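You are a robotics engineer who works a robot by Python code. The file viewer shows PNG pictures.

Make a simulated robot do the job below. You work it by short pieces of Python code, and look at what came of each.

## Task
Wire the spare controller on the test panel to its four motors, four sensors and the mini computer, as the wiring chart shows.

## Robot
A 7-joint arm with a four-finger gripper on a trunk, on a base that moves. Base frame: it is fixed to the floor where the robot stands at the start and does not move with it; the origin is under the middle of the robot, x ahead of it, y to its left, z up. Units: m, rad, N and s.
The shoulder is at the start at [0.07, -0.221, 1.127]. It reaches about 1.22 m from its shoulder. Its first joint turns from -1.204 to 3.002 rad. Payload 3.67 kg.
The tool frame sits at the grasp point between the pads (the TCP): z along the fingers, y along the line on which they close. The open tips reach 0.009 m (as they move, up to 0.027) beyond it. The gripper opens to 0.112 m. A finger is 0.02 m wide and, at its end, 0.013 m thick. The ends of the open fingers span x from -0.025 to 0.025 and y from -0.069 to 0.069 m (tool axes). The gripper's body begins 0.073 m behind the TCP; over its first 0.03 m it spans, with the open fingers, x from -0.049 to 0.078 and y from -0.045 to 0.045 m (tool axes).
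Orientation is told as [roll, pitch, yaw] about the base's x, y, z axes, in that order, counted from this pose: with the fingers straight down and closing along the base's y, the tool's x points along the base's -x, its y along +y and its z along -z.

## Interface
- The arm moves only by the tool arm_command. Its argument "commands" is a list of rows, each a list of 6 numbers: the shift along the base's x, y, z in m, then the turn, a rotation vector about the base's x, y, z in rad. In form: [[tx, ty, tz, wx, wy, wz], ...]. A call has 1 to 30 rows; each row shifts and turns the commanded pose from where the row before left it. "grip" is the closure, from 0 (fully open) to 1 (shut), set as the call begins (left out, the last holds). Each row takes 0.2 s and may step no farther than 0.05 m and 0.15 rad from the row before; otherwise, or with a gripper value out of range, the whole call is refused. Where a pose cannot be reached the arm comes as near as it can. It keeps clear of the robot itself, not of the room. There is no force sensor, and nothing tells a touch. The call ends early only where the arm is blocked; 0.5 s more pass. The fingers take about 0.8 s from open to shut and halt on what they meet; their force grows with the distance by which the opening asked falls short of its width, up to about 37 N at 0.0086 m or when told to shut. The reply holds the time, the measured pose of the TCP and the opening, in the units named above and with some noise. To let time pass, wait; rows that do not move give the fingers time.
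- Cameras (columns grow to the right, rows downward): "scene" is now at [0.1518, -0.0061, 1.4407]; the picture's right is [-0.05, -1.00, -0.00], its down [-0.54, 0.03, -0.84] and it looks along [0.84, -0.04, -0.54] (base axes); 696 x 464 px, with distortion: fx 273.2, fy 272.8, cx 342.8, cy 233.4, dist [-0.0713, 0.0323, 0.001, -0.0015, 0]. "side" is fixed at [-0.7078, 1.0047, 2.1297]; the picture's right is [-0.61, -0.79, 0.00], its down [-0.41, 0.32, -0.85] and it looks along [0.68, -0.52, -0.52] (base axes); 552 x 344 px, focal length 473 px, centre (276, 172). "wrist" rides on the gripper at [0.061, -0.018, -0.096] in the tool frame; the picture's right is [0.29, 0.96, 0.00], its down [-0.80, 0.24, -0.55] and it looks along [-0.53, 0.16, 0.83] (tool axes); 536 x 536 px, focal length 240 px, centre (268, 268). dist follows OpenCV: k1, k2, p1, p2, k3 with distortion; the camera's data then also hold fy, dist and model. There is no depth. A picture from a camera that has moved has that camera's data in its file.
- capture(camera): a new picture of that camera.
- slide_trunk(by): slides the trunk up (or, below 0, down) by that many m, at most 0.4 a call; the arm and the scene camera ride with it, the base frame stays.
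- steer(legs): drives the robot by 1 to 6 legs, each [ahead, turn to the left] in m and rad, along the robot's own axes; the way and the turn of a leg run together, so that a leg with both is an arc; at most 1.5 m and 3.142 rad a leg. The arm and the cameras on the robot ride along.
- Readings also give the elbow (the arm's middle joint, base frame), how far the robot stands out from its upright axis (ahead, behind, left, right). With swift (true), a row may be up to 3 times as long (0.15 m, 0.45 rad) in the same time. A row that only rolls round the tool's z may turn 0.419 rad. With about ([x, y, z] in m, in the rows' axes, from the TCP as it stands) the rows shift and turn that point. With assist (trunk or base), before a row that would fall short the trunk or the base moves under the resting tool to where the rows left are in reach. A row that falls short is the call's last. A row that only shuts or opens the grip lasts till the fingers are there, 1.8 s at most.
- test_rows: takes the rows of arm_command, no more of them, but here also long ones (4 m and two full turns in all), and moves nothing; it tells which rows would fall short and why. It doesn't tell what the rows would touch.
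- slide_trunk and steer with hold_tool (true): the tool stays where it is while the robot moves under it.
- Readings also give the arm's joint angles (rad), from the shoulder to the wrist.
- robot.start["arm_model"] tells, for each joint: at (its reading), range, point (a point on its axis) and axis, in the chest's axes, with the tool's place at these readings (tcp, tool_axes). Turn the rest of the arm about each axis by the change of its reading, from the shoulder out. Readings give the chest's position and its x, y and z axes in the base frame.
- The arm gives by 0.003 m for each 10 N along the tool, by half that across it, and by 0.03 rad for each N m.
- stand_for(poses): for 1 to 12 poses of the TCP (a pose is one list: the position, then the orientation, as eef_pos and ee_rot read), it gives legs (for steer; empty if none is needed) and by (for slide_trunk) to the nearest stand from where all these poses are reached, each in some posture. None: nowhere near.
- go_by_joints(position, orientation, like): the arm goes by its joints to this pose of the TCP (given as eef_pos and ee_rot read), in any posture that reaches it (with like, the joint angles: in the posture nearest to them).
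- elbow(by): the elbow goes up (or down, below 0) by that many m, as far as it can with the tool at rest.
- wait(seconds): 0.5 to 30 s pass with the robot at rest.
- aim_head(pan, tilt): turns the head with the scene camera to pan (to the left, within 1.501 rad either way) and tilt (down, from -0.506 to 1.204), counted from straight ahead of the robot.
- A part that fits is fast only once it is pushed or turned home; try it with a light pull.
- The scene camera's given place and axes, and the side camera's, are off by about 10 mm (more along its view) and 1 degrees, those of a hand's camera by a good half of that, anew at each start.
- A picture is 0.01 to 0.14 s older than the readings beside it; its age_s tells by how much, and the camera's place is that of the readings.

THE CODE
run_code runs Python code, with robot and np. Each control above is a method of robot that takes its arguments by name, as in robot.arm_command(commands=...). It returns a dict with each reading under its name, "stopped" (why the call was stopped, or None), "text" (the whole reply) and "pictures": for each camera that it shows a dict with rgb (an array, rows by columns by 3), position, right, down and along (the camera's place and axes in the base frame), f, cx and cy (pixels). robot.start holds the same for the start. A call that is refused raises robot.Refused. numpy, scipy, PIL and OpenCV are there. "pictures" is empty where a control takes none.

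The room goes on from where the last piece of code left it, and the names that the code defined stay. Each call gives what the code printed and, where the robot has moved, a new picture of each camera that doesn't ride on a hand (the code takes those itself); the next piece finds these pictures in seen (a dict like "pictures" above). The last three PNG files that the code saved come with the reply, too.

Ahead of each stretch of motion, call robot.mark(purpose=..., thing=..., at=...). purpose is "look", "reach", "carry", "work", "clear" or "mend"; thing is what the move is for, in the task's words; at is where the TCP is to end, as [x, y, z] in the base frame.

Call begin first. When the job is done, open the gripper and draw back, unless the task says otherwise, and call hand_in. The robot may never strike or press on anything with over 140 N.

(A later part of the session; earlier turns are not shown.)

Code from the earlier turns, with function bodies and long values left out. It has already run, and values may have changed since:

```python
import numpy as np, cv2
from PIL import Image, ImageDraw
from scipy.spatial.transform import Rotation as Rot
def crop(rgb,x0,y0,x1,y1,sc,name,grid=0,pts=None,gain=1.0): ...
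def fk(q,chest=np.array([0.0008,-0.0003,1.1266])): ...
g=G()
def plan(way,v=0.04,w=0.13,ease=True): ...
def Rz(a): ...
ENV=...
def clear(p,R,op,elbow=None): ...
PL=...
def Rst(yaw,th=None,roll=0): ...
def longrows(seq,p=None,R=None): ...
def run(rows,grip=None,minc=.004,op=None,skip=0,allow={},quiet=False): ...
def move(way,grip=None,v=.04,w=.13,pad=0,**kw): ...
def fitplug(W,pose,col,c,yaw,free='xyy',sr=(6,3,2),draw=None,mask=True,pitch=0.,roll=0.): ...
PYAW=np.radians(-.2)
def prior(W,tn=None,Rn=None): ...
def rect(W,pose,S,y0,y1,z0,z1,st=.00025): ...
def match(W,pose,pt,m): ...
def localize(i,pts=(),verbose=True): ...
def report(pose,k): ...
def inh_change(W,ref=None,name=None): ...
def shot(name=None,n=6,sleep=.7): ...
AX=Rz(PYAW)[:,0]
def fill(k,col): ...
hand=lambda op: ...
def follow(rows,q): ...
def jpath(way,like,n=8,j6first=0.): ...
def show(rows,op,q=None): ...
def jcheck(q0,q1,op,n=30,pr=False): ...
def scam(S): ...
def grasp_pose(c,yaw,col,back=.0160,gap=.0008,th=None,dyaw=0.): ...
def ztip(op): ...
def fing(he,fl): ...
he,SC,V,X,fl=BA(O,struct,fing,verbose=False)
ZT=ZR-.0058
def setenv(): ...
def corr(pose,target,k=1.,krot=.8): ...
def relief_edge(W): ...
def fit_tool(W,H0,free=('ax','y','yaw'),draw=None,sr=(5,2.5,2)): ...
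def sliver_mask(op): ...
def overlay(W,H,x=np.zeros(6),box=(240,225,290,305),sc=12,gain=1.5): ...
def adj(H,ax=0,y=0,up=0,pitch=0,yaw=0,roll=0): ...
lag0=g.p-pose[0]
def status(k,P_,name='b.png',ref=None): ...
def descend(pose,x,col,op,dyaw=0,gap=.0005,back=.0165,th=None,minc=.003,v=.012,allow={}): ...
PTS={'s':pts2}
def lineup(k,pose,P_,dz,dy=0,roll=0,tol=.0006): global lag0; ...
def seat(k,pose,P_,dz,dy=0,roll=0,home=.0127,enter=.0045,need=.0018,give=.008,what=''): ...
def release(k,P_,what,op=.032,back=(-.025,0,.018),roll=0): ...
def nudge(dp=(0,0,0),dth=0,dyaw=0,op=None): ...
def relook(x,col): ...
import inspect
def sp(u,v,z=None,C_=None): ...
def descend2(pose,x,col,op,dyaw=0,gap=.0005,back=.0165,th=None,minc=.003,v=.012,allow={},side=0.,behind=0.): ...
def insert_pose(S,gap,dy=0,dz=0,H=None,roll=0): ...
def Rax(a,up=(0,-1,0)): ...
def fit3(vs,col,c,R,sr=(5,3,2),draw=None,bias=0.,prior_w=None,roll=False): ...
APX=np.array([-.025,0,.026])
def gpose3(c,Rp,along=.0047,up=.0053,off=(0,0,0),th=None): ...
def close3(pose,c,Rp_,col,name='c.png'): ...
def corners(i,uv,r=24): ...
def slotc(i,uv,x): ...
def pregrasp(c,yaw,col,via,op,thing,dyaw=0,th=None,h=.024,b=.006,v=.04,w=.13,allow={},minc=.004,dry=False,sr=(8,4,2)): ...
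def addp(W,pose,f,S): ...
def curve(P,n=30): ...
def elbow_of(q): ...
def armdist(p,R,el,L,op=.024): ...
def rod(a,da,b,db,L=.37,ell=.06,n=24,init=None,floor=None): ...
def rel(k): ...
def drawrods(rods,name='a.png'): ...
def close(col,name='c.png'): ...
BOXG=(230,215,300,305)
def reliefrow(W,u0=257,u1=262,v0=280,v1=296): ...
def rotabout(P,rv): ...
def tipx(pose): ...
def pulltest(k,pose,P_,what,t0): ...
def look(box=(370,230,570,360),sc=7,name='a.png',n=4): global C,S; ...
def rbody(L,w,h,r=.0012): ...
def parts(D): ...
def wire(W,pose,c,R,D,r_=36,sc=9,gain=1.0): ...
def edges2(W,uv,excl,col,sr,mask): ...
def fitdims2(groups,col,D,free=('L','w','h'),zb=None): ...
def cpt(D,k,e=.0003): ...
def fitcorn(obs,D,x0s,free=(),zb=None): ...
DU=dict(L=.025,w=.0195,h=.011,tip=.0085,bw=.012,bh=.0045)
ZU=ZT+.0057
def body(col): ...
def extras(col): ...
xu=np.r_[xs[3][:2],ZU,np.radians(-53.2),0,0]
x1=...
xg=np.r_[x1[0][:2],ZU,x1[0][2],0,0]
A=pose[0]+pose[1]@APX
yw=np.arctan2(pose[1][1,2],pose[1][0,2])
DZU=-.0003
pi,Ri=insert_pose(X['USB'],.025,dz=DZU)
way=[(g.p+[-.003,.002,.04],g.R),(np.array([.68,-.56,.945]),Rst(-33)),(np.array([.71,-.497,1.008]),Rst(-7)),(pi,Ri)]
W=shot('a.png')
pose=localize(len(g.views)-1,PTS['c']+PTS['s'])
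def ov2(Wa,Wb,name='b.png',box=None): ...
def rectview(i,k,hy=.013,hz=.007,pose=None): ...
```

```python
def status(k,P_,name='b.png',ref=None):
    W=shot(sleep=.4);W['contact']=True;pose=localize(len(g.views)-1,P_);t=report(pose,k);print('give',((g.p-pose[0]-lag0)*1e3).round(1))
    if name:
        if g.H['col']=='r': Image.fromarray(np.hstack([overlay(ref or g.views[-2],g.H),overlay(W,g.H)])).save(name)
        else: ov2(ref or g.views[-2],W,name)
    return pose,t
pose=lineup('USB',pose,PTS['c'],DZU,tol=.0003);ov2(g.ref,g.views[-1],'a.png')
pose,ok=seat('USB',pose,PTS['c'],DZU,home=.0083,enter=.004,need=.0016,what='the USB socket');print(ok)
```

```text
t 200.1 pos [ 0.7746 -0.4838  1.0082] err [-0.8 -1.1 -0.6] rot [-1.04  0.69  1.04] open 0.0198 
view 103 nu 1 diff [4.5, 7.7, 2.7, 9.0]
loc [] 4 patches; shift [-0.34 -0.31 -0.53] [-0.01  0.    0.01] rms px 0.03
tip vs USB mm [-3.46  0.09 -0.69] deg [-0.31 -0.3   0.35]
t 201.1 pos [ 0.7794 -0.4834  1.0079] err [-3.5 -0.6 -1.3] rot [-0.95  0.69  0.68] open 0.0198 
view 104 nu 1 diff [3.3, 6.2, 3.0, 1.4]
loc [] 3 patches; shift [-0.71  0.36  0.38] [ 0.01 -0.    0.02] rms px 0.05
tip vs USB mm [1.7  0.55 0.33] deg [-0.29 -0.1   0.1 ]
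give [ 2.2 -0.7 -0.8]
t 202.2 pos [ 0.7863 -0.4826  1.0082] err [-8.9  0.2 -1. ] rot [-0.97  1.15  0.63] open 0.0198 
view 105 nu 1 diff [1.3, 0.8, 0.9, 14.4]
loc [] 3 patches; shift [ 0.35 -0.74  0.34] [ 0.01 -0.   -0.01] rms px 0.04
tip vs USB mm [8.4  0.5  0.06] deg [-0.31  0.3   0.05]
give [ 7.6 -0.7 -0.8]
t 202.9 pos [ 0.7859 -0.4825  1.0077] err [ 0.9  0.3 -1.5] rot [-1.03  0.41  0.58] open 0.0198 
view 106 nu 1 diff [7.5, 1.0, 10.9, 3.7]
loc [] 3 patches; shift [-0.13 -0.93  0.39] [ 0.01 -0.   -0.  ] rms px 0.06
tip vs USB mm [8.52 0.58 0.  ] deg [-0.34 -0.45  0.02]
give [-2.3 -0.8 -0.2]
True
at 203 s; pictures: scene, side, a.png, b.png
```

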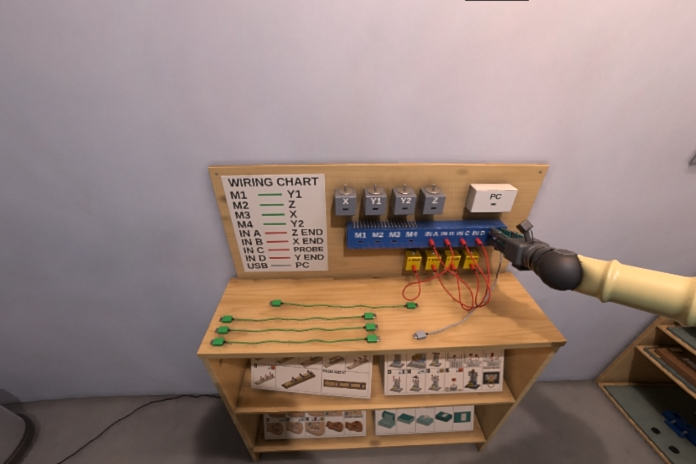

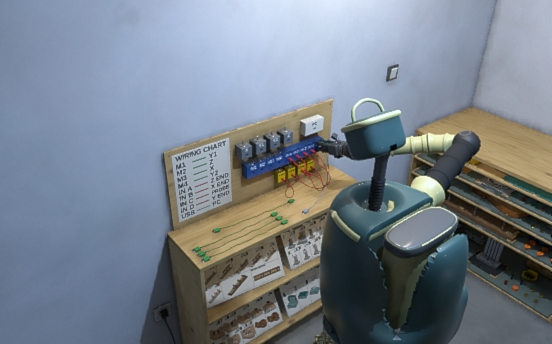

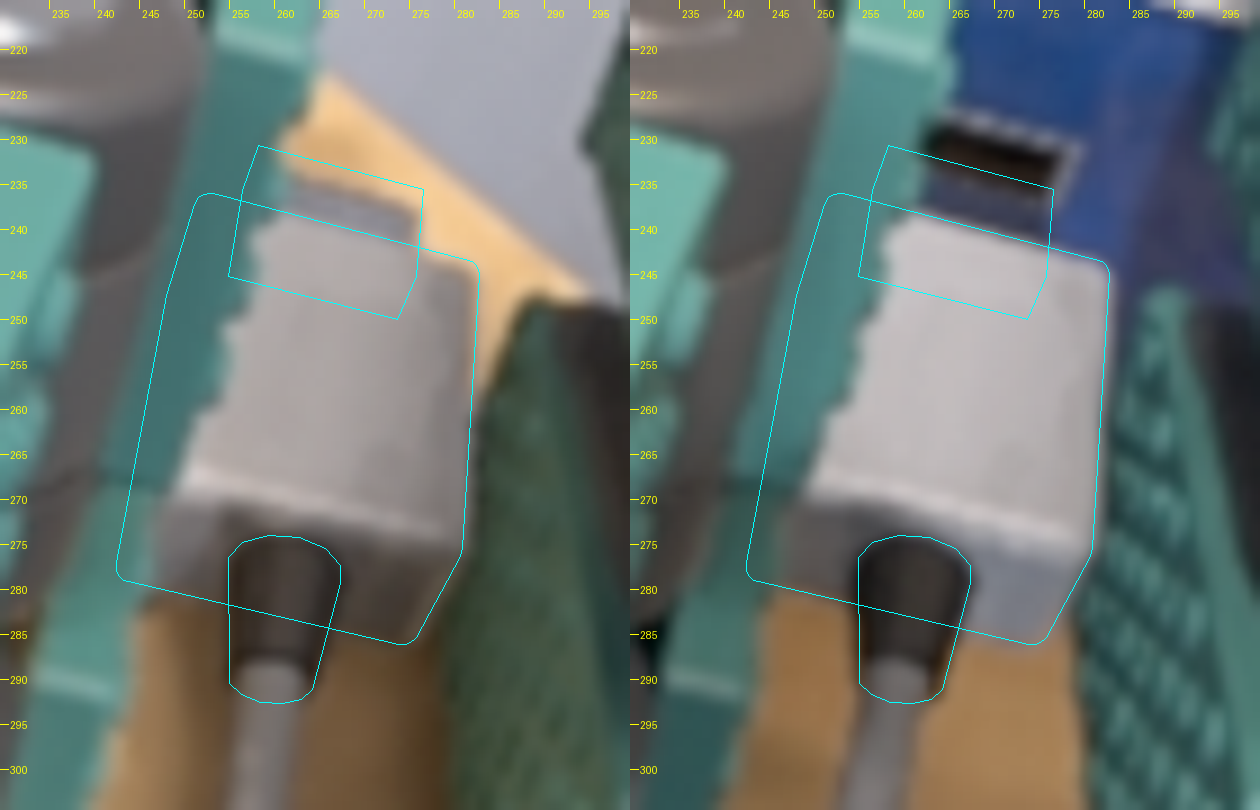

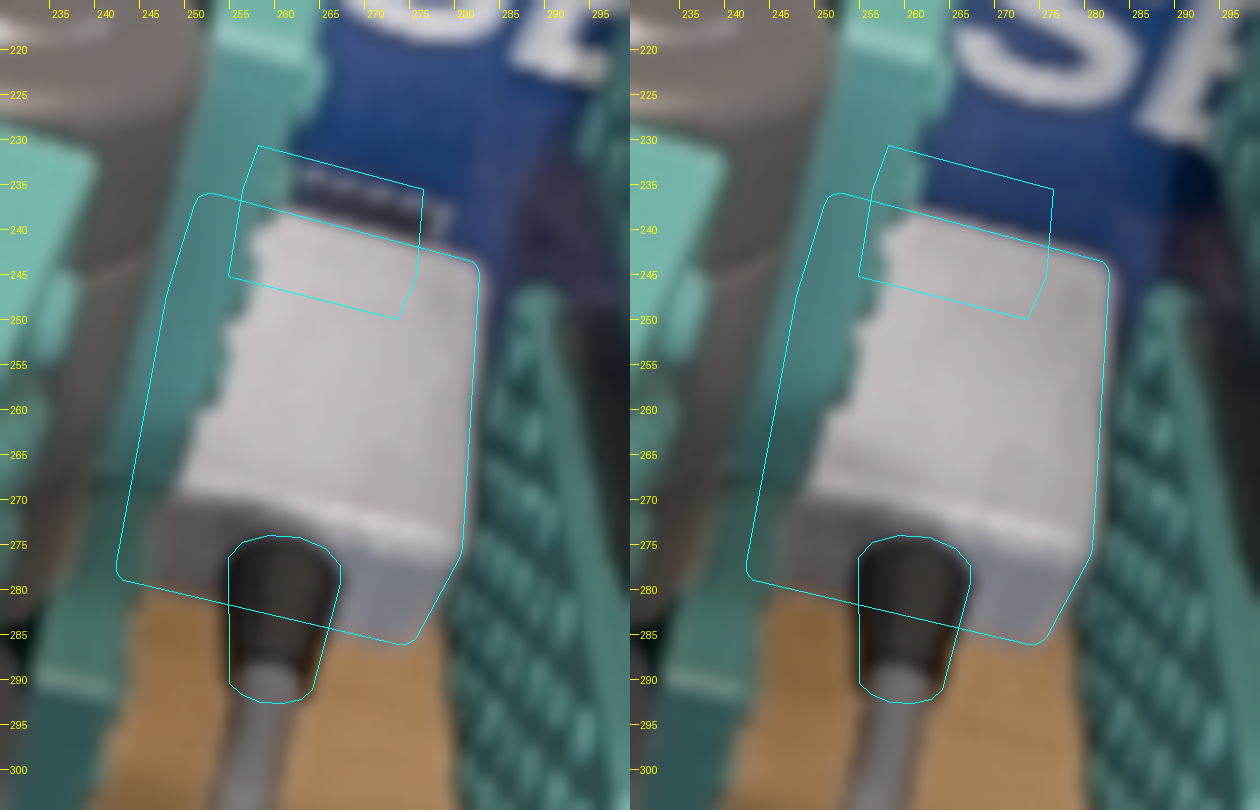

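```python
def release2(k,P_,what,D,op=.036,back=(-.025,0,.018)):
    col=g.H['col'];b=np.array(back)
    robot.mark(purpose='clear',thing=f'plug in {what}',at=(g.p+b).tolist())
    r=run(np.r_[np.zeros((1,6)),plan([(g.p+b,g.R)],.014)],grip=1-op/.112,minc=-.003,quiet=True)
    fill(k,col)
    W=shot('a.png',sleep=.4);pose=localize(len(g.views)-1,P_)
    Image.fromarray(wire(W,pose,X[k]-AX*D['L']/2,Rz(PYAW),D,sc=11)).save('c.png');return pose
pose=release2('USB',PTS['c'],'the USB socket',DU);look((190,230,540,360),4,'b.png')
```

```text
t 204.6 pos [ 0.759  -0.4841  1.0261] err [-1.  -1.3 -1.1] rot [-0.97  0.81  0.46] open 0.0362 
view 107 nu 1 diff [3.6, 4.5, 4.0, 8.5]
loc [] 4 patches; shift [-0.92  0.33 -0.51] [-0.01  0.01  0.02] rms px 0.02
at 205 s; pictures: scene, side, a.png, c.png, b.png
```

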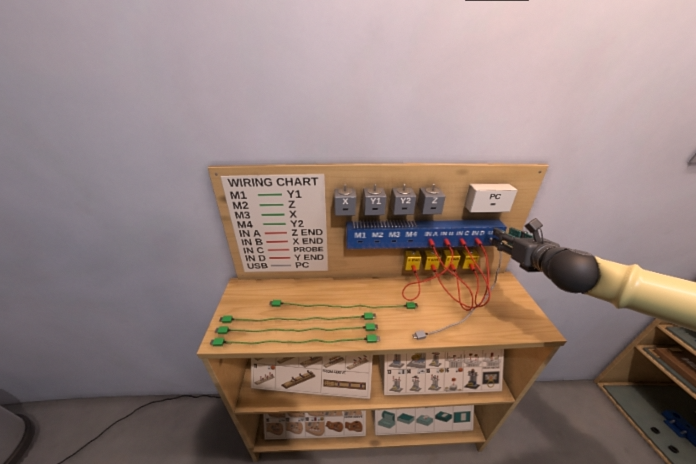

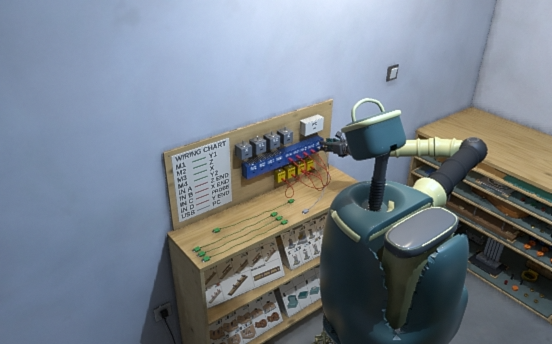

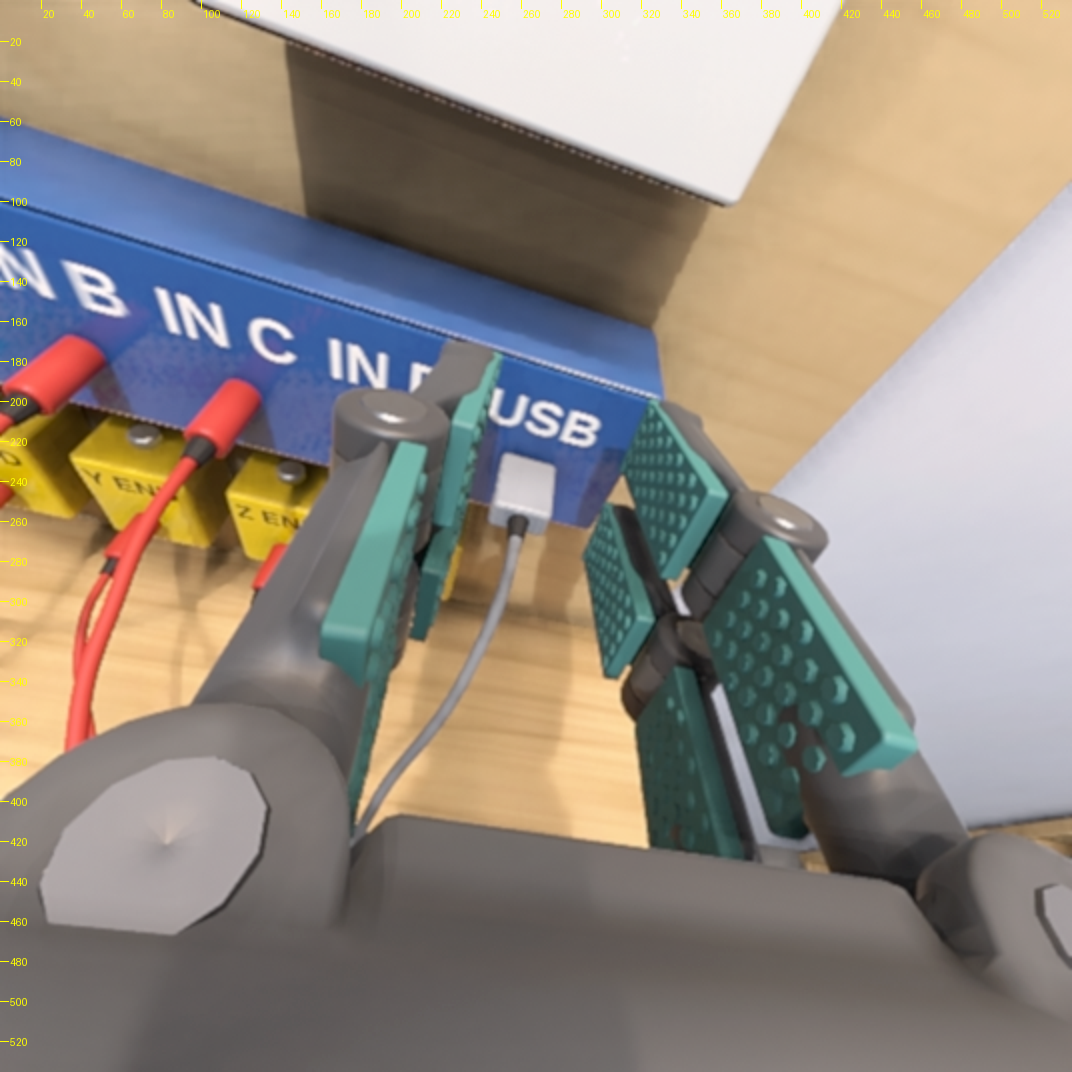

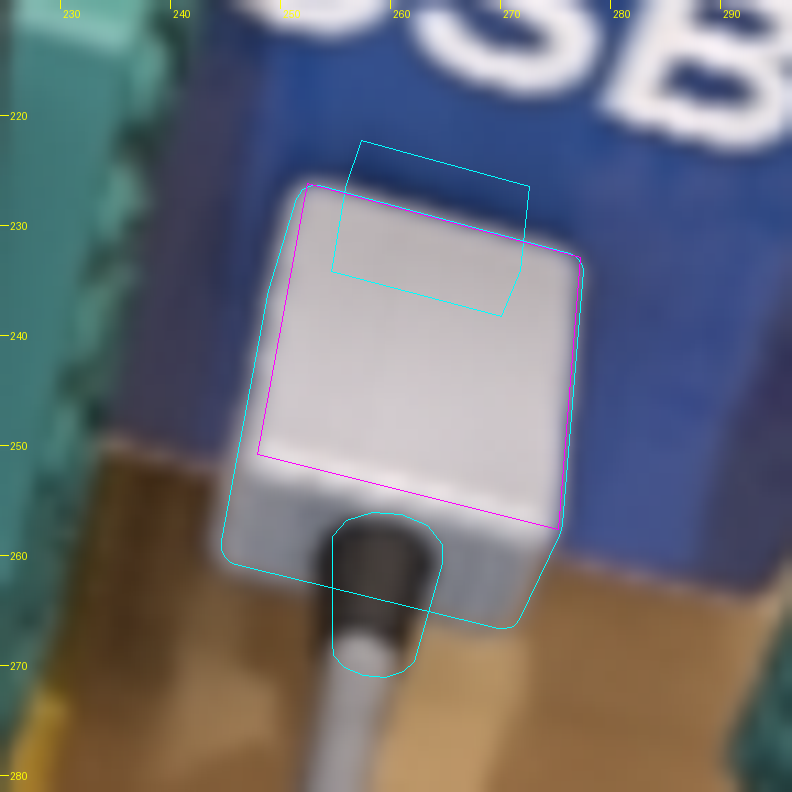

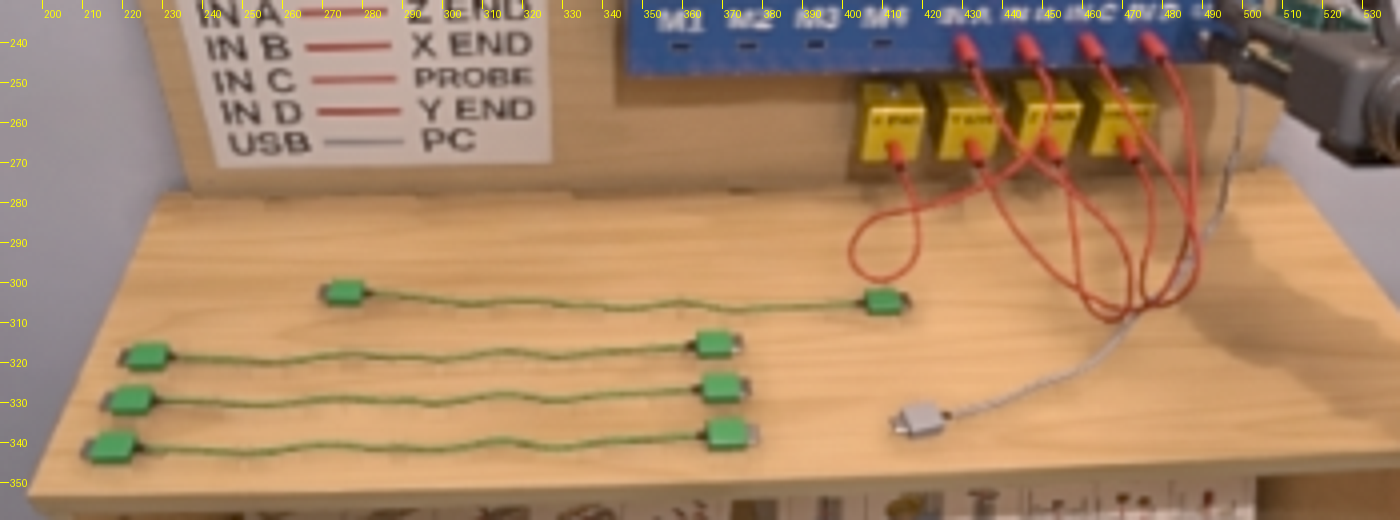

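```python
q0=np.array(g.last['joint angles']);print(q0)
def tst(seq,pr=4):
    print(robot.test_rows(commands=np.array(longrows(seq)).tolist())['text'][:400]);F=follow(plan(seq,.045,.13),q0);print(len(F));print(F[np.r_[0:len(F):pr,-1]].round(2),elbow_of(F[-1,:7]).round(2))
for c_ in ([.729,-.232],[.692,-.099],[.615,-.099]):
    pg,Rg=grasp_pose(c_+[0],-np.pi/2,'g',back=.0165)
    tst([(g.p+[-.08,.02,.01],Rst(-5,68)),(np.array([.66,-.3,1.0]),Rst(-45,45)),(pg+[0,0,.05],Rst(-85,60)),(pg,Rg)],6)
```

```text
[2.478 1.443 0.518 2.143 0.264 0.641 1.464]
every row is in reach
17
[[2.53 1.53 0.54 2.22 0.36 0.73 1.35 0.  ]
 [2.34 1.   0.75 2.36 0.89 1.47 2.   0.  ]
 [1.99 0.44 0.87 1.93 1.33 1.85 2.65 0.  ]
 [1.83 0.21 0.72 1.65 1.46 2.01 2.86 0.  ]] [ 0.57 -0.31  1.24]
every row is in reach
19
[[ 2.52  1.52  0.53  2.21  0.35  0.72  1.37  0.  ]
 [ 2.39  1.11  0.7   2.38  0.78  1.4   1.87  0.  ]
 [ 2.06  0.41  0.92  2.06  1.36  1.81  2.63  0.  ]
 [ 1.84 -0.02  0.73  1.59  1.69  2.01  2.96  0.  ]
 [ 1.84 -0.02  0.73  1.59  1.69  2.01  2.96  0.  ]] [ 0.58 -0.19  1.24]
every row is in reach
19
[[ 2.52  1.52  0.53  2.21  0.35  0.72  1.37  0.  ]
 [ 2.39  1.11  0.7   2.37  0.78  1.4   1.87  0.  ]
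 [ 2.08  0.42  0.93  2.15  1.39  1.83  2.71  0.  ]
 [ 2.07 -0.31  0.45  1.77  2.04  1.63  3.    0.  ]
 [ 2.07 -0.31  0.45  1.77  2.04  1.63  3.    0.  ]] [ 0.51 -0.05  1.34]
at 205 s; pictures: scene, side
```

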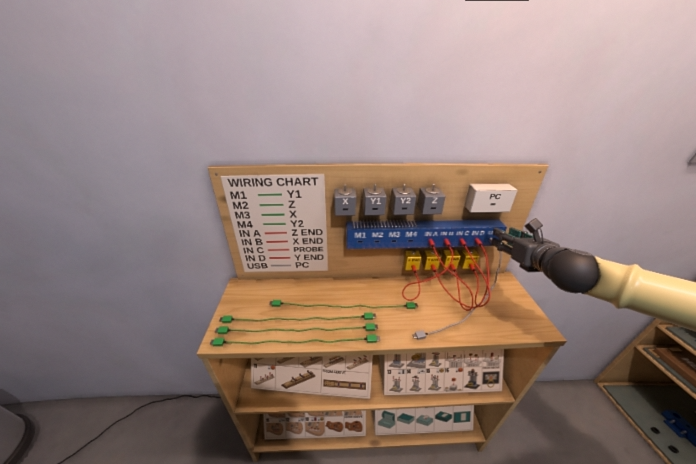

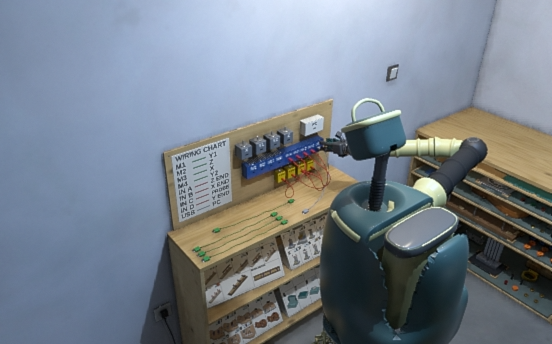

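```python
m_=robot.start['arm_model'];RG=np.array(m_['range'])
def selfmotion(p,R,qs,steps=40,dq=.08):
    out=[]
    def f(q): 
        a,B=fk(q);return np.r_[a-p,.2*Rot.from_matrix(B@R.T).as_rotvec()]
    def J(q): return np.array([(f(q+d*1e-5)-f(q))/1e-5 for d in np.eye(7)]).T
    def projq(q):
        for _ in range(30):
            e=f(q)
            if np.linalg.norm(e)<1e-6: break
            q=q-np.linalg.pinv(J(q))@e*min(1,.1/np.linalg.norm(e))
        return q
    q1=projq(np.array(qs,float))
    for sg in(1,-1):
        q=q1.copy();n0=None;L=[]
        for i in range(steps):
            n=np.linalg.svd(J(q))[2][-1]
            if n0 is None: n*=sg*np.sign(n[1])
            elif n@n0<0: n=-n
            n0=n;q=projq(q+dq*n);L.append(q)
        out=L[::-1]+[q1] if sg==1 else out+L
    return np.array(out)
def margin(Q): return np.minimum(Q-RG[:,0],RG[:,1]-Q).min(1)
def flip(Q): Q=Q.copy();Q[:,4]-=np.pi;Q[:,5]*=-1;Q[:,6]-=np.pi;return Q
for nm,(p,R),qs in [(k,grasp_pose(c_+[0],np.radians(yw),'g',back=.0165),[1.9,.1,.7,1.6,1.6,1.95,2.9]) for k,c_,yw in(('g1',[.729,-.232],-93),('g2',[.692,-.099],-90),('g3',[.654,-.099],-90),('g4',[.615,-.099],-90))]+[(k,(X[k]+[-.035,0,.026],Rst(0)),[2.2,.9,.7,2.2,.2,1.1,1.9]) for k in('M1','M4')]:
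    Q=selfmotion(p,R,qs,25)
    for br,QQ in(('P',Q),('N',flip(Q))):
        mg=margin(QQ);i=mg.argmax();print(nm,br,'best',mg[i].round(2),'n ok',(mg>.02).sum(),QQ[i].round(2),elbow_of(QQ[i]).round(2))
```

```text
Traceback (most recent call last):
  File "code137", line 26, in <module>
    Q=selfmotion(p,R,qs,25)
  File "code137", line 13, in selfmotion
    q1=projq(np.array(qs,float))
  File "code137", line 9, in projq
    e=f(q)
  File "code137", line 5, in f
    a,B=fk(q);return np.r_[a-p,.2*Rot.from_matrix(B@R.T).as_rotvec()]
    ^^^
ValueError: too many values to unpack (expected 2)
at 205 s; pictures: none, as the robot has not moved
```

```python
o=fk(q0);print([np.shape(v) for v in o]);fk0=fk
def fk2(q): o=fk0(q);return o[0],o[1]
src=inspect.getsource(selfmotion).replace('a,B=fk(q)','a,B=fk2(q)');exec(src)
for nm,(p,R),qs in [(k,grasp_pose(c_+[0],np.radians(yw),'g',back=.0165),[1.9,.1,.7,1.6,1.6,1.95,2.9]) for k,c_,yw in(('g1',[.729,-.232],-93),('g2',[.692,-.099],-90),('g3',[.654,-.099],-90),('g4',[.615,-.099],-90))]+[(k,(X[k]+[-.035,0,.026],Rst(0)),[2.2,.9,.7,2.2,.2,1.1,1.9]) for k in('M1','M4')]:
    Q=selfmotion(p,R,qs,25)
    for br,QQ in(('P',Q),('N',flip(Q))):
        mg=margin(QQ);i=mg.argmax();print(nm,br,'best',mg[i].round(2),'n ok',(mg>.02).sum(),QQ[i].round(2),elbow_of(QQ[i]).round(2))
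```

```text
[(3,), (3, 3), (7, 3)]
g1 P best 0.2 n ok 16 [ 2.03 -0.2   0.23  1.62  1.94  1.52  2.8 ] [ 0.54 -0.11  1.33]
g1 N best 0.32 n ok 16 [ 1.98 -0.05  0.39  1.62 -1.35 -1.69 -0.3 ] [ 0.56 -0.18  1.31]
g2 P best 0.12 n ok 10 [ 2.01 -0.28  0.42  1.59  1.97  1.68  2.87] [ 0.53 -0.06  1.31]
g2 N best 0.2 n ok 10 [ 1.95 -0.17  0.54  1.59 -1.28 -1.81 -0.22] [ 0.55 -0.11  1.29]
g3 P best 0.07 n ok 5 [ 2.05 -0.32  0.42  1.68  2.02  1.64  2.93] [ 0.52 -0.05  1.33]
g3 N best 0.2 n ok 10 [ 1.97 -0.17  0.56  1.68 -1.26 -1.81 -0.15] [ 0.55 -0.12  1.3 ]
g4 P best 0.02 n ok 1 [ 2.09 -0.36  0.42  1.77  2.07  1.59  2.98] [ 0.5  -0.03  1.34]
g4 N best 0.21 n ok 10 [ 1.98 -0.16  0.59  1.77 -1.23 -1.8  -0.07] [ 0.55 -0.12  1.31]
M1 P best 0.33 n ok 43 [1.58 0.75 1.43 2.19 0.22 1.42 1.64] [ 0.48 -0.55  1.13]
M1 N best 0.08 n ok 23 [ 2.37  0.23  0.49  2.19 -2.78 -1.13 -0.59] [ 0.45 -0.32  1.47]
M4 P best 0.28 n ok 44 [1.47 1.06 1.57 2.23 0.21 1.18 1.49] [ 0.35 -0.66  1.1 ]
M4 N best -0.07 n ok 0 [ 1.47  1.06  1.57  2.23 -2.94 -1.18 -1.65] [ 0.35 -0.66  1.1 ]
at 205 s; pictures: none, as the robot has not moved
```

```python
ENV['ouL']=(.61,.637,-.262,-.218,ZT,ZT+.012);ENV['loopX']=(.742,.80,-.29,-.205,.81,.90);ENV['usblead']=(.64,.76,-.50,-.33,.80,.90)
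cg=np.array([.729,-.231,ZT+.0055]);yg=np.radians(-93)
pg,Rg=grasp_pose(cg,yg,'g',back=.0165,gap=.0005);print([(round(d*1e3,1),a,b_) for d,a,b_ in clear(pg,Rg,.027,np.array([.54,-.11,1.33]))[:6]])
pp=pg+[-.016,.012,.022]
way=[(g.p+[-.08,.01,.012],Rst(-4,68)),(np.array([.645,-.33,1.02]),Rst(-40,48)),(np.array([.68,-.215,.93]),Rst(-78,56)),(pp,Rg)]
rows=plan(way,.045,.125);show(rows,.036,q0);print(follow(rows,q0)[-1].round(2))
```

```text
[(np.float64(-14.1), 'finger', 'loopX'), (np.float64(-0.1), 'knuckle', 'loopX'), (np.float64(0.4), 'finger', 'table'), (np.float64(3.5), 'finger', 'og1R'), (np.float64(10.3), 'box', 'table'), (np.float64(11.6), 'knuckle', 'table')]
18 every row is in reach [(('finger', 'loopX'), -3, 18), (('knuckle', 'loopX'), 11, 17), (('finger', 'og1R'), 12, 18)]
[[2.53 1.53 0.54 2.21 0.37 0.71 1.33 0.  ]
 [2.53 1.5  0.61 2.38 0.56 1.12 1.4  0.  ]
 [2.4  1.1  0.73 2.4  0.83 1.46 1.89 0.  ]
 [2.25 0.78 0.84 2.3  1.11 1.69 2.3  0.  ]
 [2.06 0.52 0.89 2.09 1.32 1.86 2.66 0.  ]
 [1.91 0.32 0.83 1.83 1.46 2.01 2.85 0.  ]]
[1.88 0.18 0.7  1.67 1.57 2.01 2.9  0.  ]
at 205 s; pictures: scene, side
```

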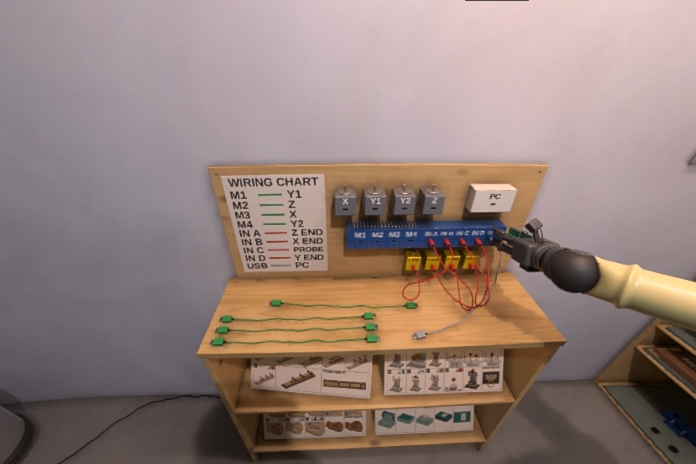

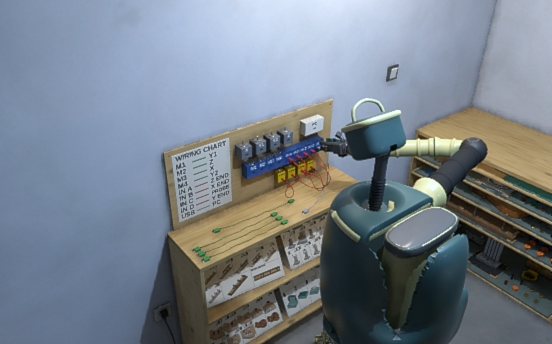

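```python
robot.mark(purpose='reach',thing='right plug of the rear green lead',at=pg.tolist())
r=run(rows,grip=1-.028/.112,allow={('finger','loopX'):-.005})
W=shot('a.png');pose=prior(W);Wg1=(W,pose)
PL['g']=dict(L=.025,w=.0195,h=.011,tip=.0085)
x,inf=fitplug(W,pose,'g',cg,yg,'xyy',sr=(6,3,2),draw='b.png');print(x[:3],np.degrees(x[3]),inf)
```

```text
clear [('finger/loopX', -2.6, 18), ('knuckle/loopX', 10.6, 17), ('finger/og1R', 11.9, 18)] rows 18
t 208.6 pos [ 0.7142 -0.1986  0.8541] err [ 0.  -1.6 -0.4] rot [0.6  0.72 0.43] open 0.0278 ('q', [2.018, -0.038, 0.428, 1.674, 1.798, 1.71, 2.857], 'el', [0.5523, -0.187, 1.3248], 'ch', [0.0008, -0.0001, 1.1314])
view 108 nu 1 diff [6.2, 2.4, 3.6, 3.9]
[ 0.72796347 -0.23273948  0.80603146] -92.10552959769912 {'n': 26, 'rms': 0.33118783494475124, 'bias': 0.06935868187477467, 'uv': array([233.80224942, 260.11466952])}
at 209 s; pictures: scene, side, a.png, b.png
```

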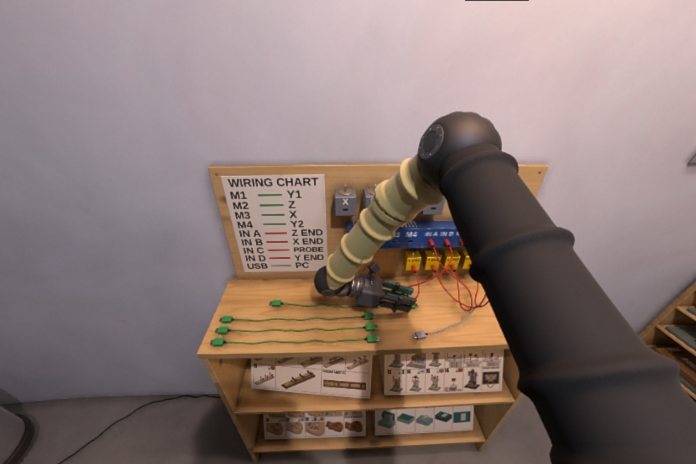

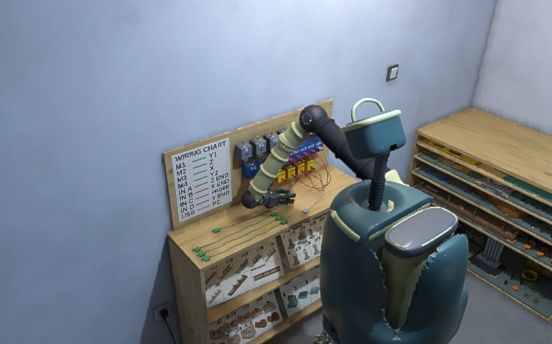

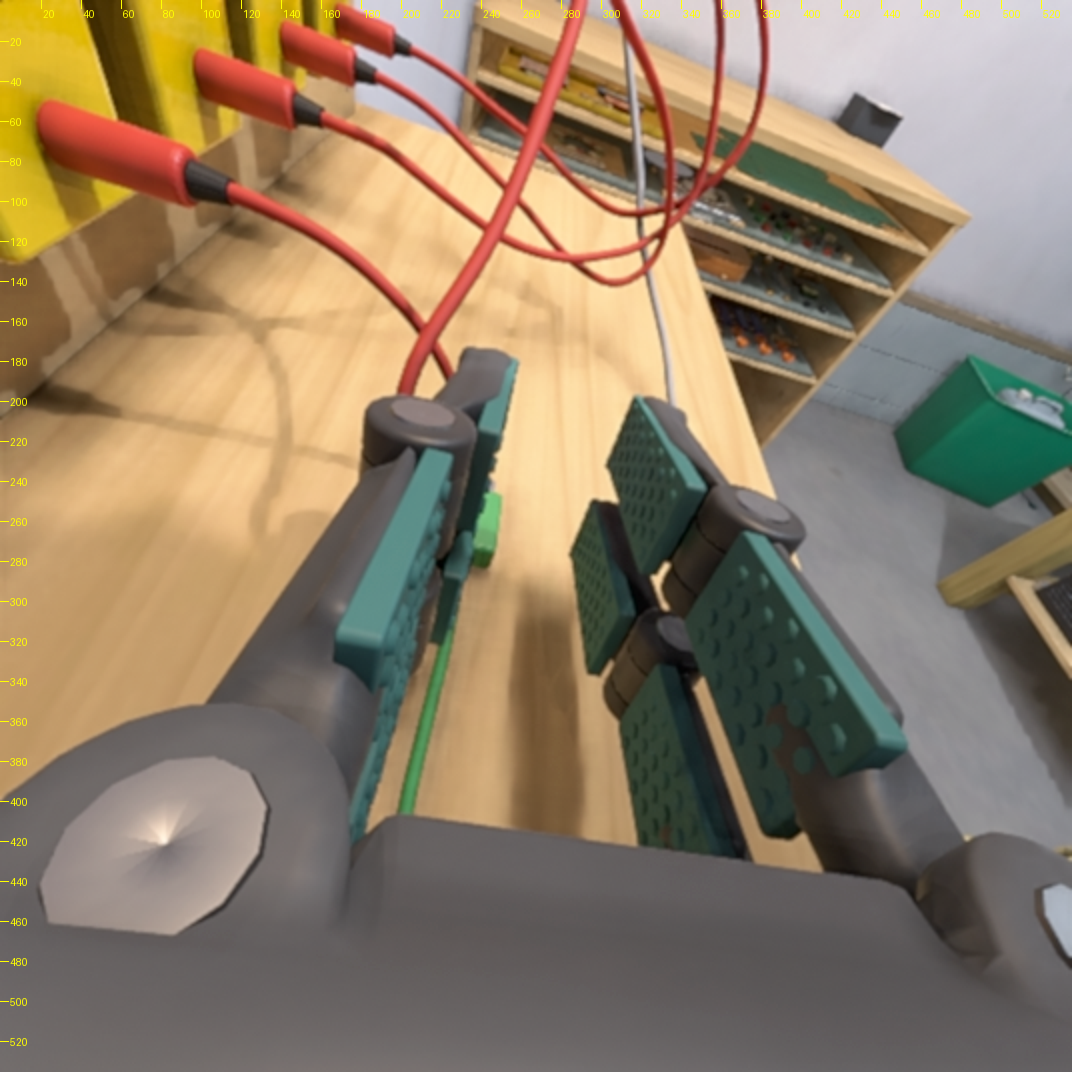

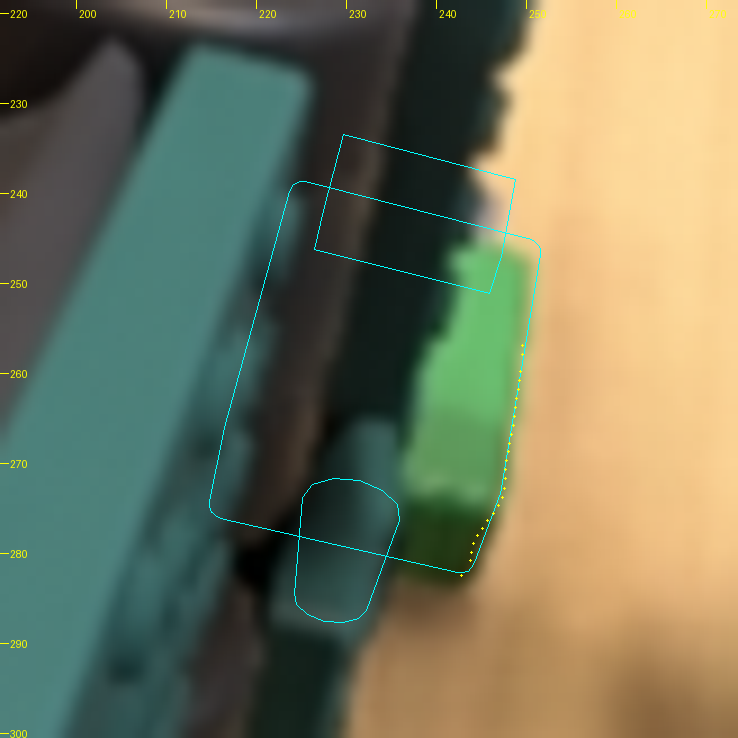

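```python
cg=np.array([.728,-.231,ZT+.0057]);yg=np.radians(-92.5)
pg,Rg=grasp_pose(cg,yg,'g',back=.017,gap=.0005);t=corr(pose,(pg+[0,.003,.013],Rg))
r=move([t],v=.01,allow={('finger','loopX'):-.02,('knuckle','loopX'):-.02},minc=.002,quiet=True)
W=shot('a.png');pose=prior(W);Wg2=(W,pose)
x,inf=fitplug(W,pose,'g',cg,yg,'xyy',sr=(4,3,2),draw='b.png');print(x[:3],np.degrees(x[3]),inf)
```

```text
t 209.6 pos [ 0.728  -0.2058  0.8454] err [-1.3 -0.8 -0.5] rot [0.47 0.75 0.66] open 0.0278 
view 109 nu 1 diff [5.6, 2.0, 14.1, 5.0]
[ 0.72807193 -0.23110513  0.80623146] -91.10348359692372 {'n': 52, 'rms': 0.40430676226542517, 'bias': -0.009325545866090579, 'uv': array([256.08013499, 267.96960225])}
at 210 s; pictures: scene, side, a.png, b.png
```

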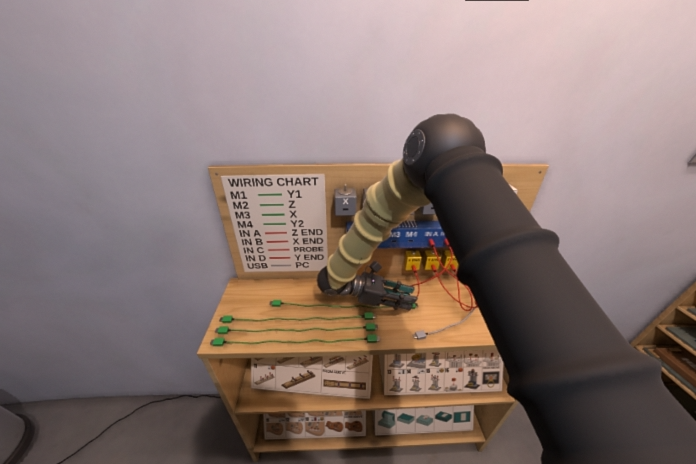

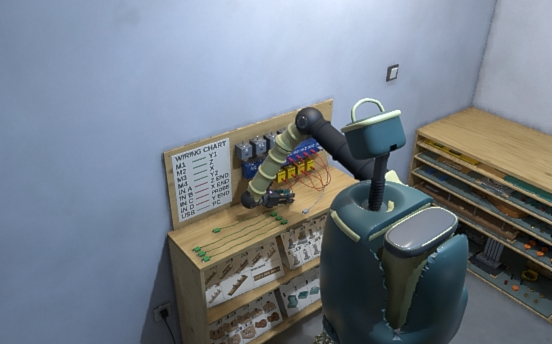

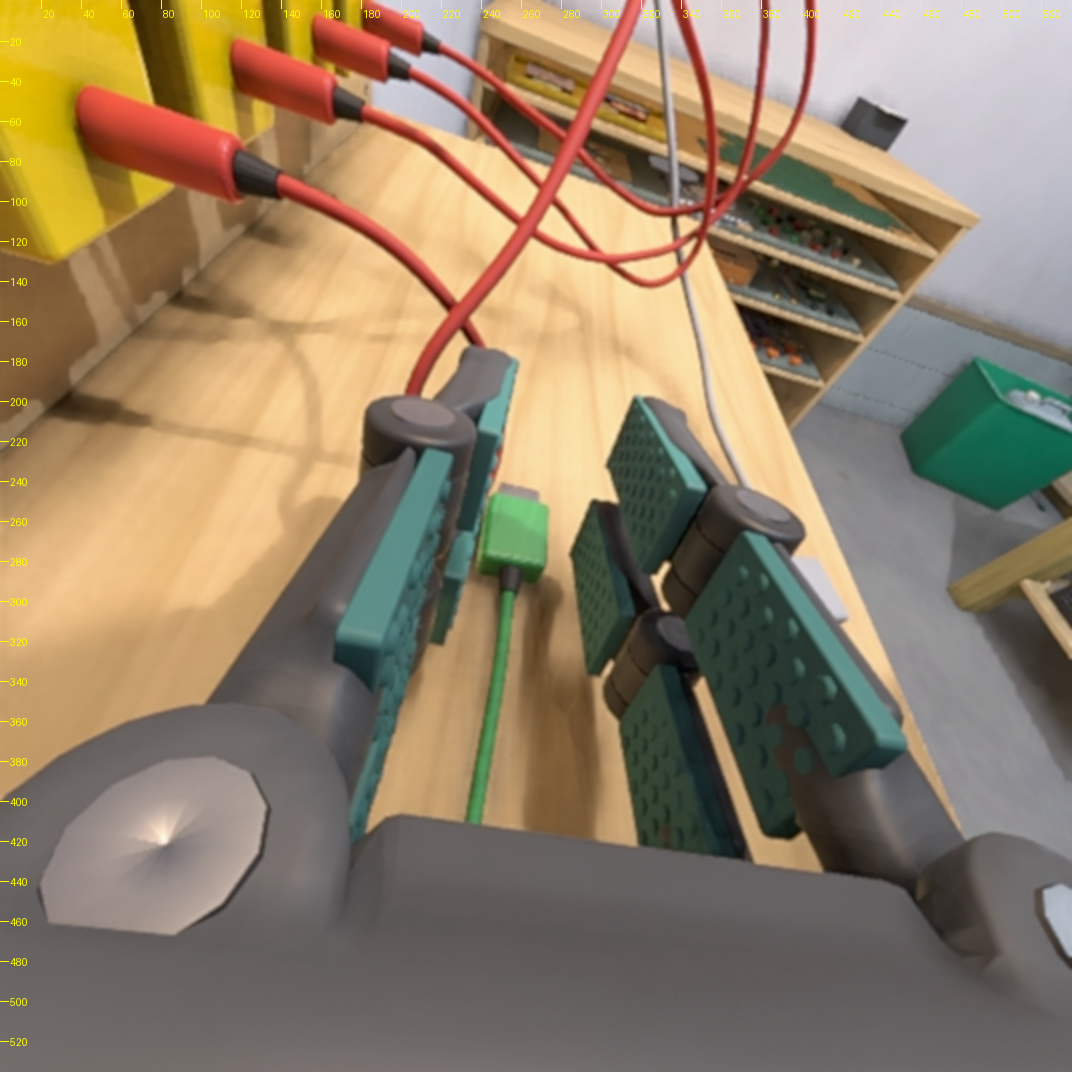

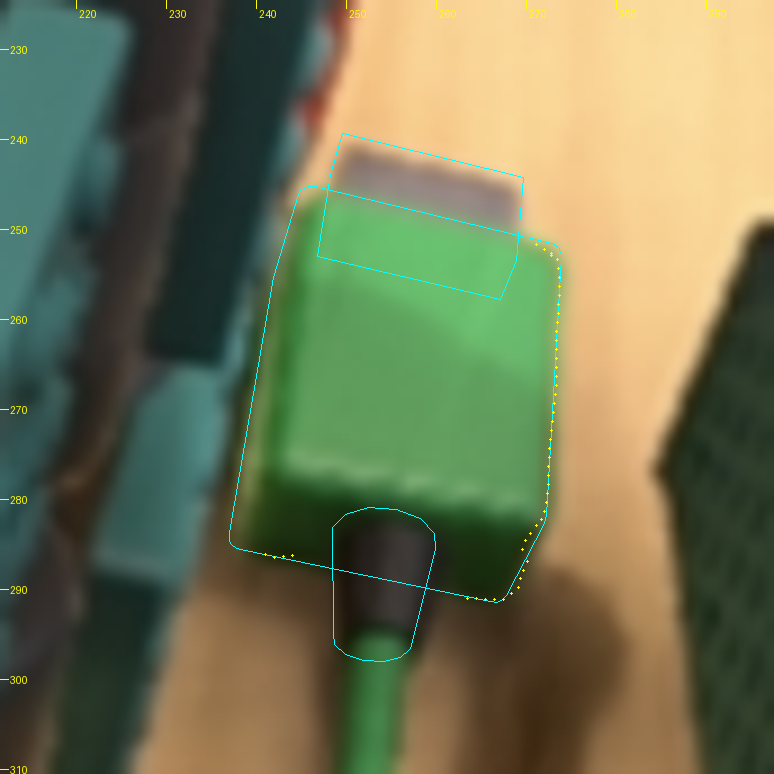

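```python
DG=dict(L=.025,w=.0195,h=.011,tip=.0085,bw=.014,bh=.0045)
AL={('finger','loopX'):-.03,('knuckle','loopX'):-.02,('finger','og1R'):-.003}
pose,xg,d,dy_=descend2(pose,x,'g',.028,back=.0172,allow=AL,minc=.002);crop(g.views[-1]['rgb'],160,140,360,340,5,'a.png',20)
```

```text
clear [('finger/loopX', -15.0, 2), ('finger/table', 0.8, 2), ('knuckle/loopX', 1.4, 2)] rows 2
t 210.5 pos [ 0.7292 -0.2109  0.8349] err [-1.1 -2.6  1.7] rot [0.38 0.61 0.76] open 0.0278 ('q', [2.0, -0.089, 0.351, 1.639, 1.801, 1.637, 2.843], 'el', [0.5545, -0.1639, 1.3143], 'ch', [-0.0, 0.0006, 1.1297])
view 110 nu 1 diff [3.7, 3.9, 3.2, 1.3]
pose-target [ 0.4 -0.8  2. ] [-0.03 -0.21 -0.08]
centre from apex (along, side, up) mm [ 3.98 -0.22  3.16] dyaw 1.1 free z -2.18 n 55 rms 0.46
at 210 s; pictures: scene, side, b.png, a.png
```

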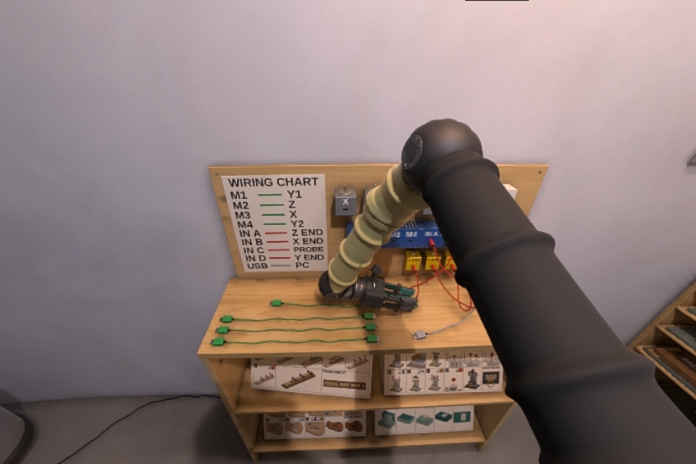

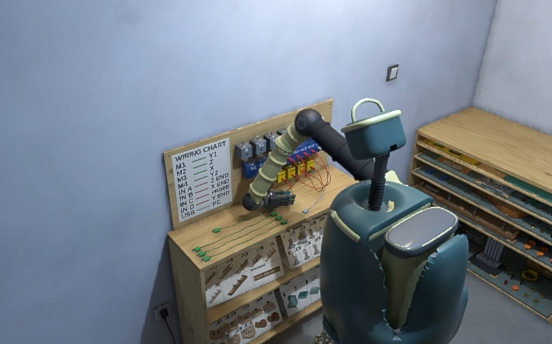

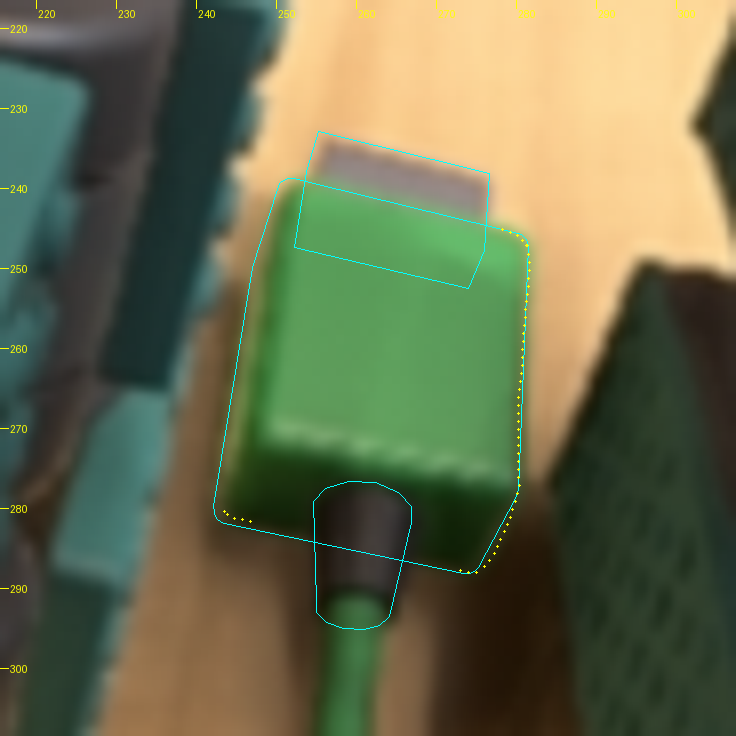

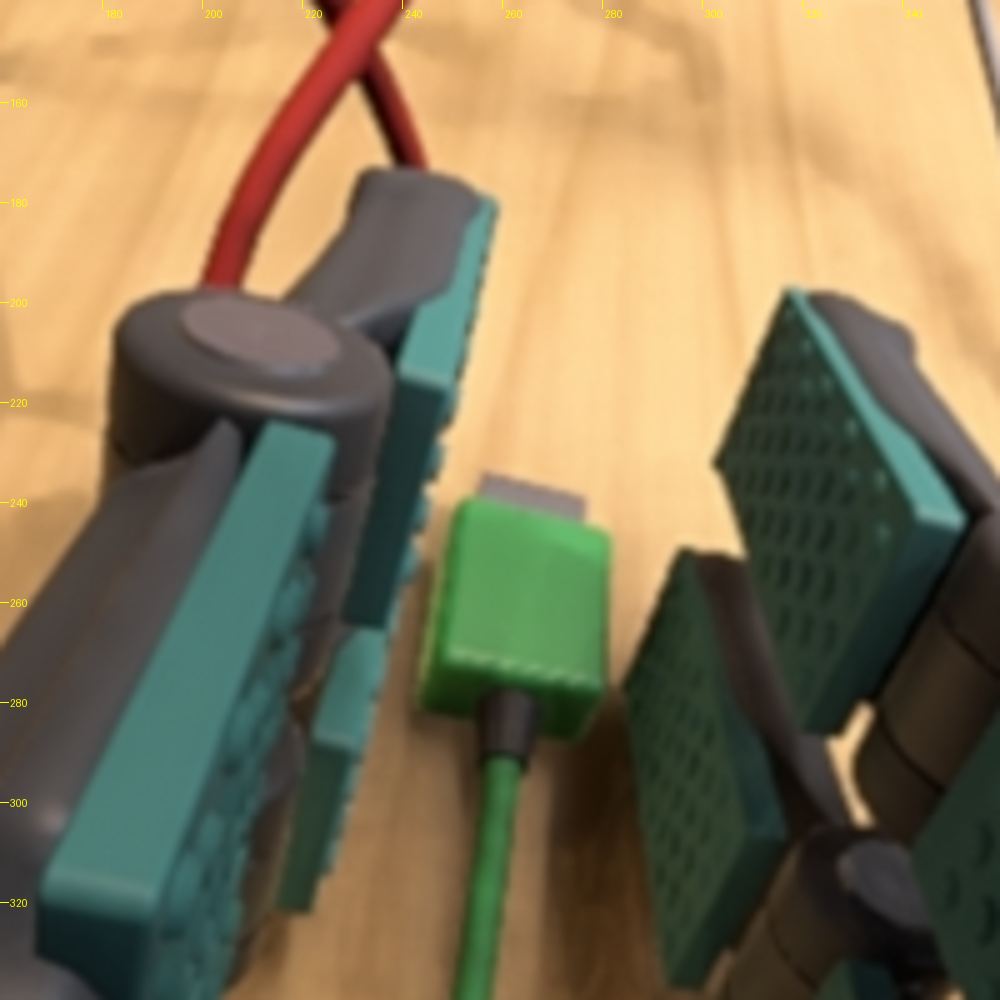

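```python
AL[('finger','table')]=-.003
r=move([nudge(Rz(xg[3])@[-.0005,0,-.0016])],allow=AL,minc=.002,quiet=True)
pose,xg,d,dy_=relook(xg,'g')
```

```text
t 210.8 pos [ 0.7291 -0.2108  0.8345] err [-1.2 -3.   2.9] rot [0.32 0.5  0.63] open 0.0278 
view 111 nu 1 diff [1.8, 5.7, 2.6, 2.0]
centre from apex (along, side, up) mm [3.53 0.02 3.69] dyaw 1.6 free z -1.68 n 51 rms 0.34 tilt 73.1
at 211 s; pictures: scene, side, b.png
```

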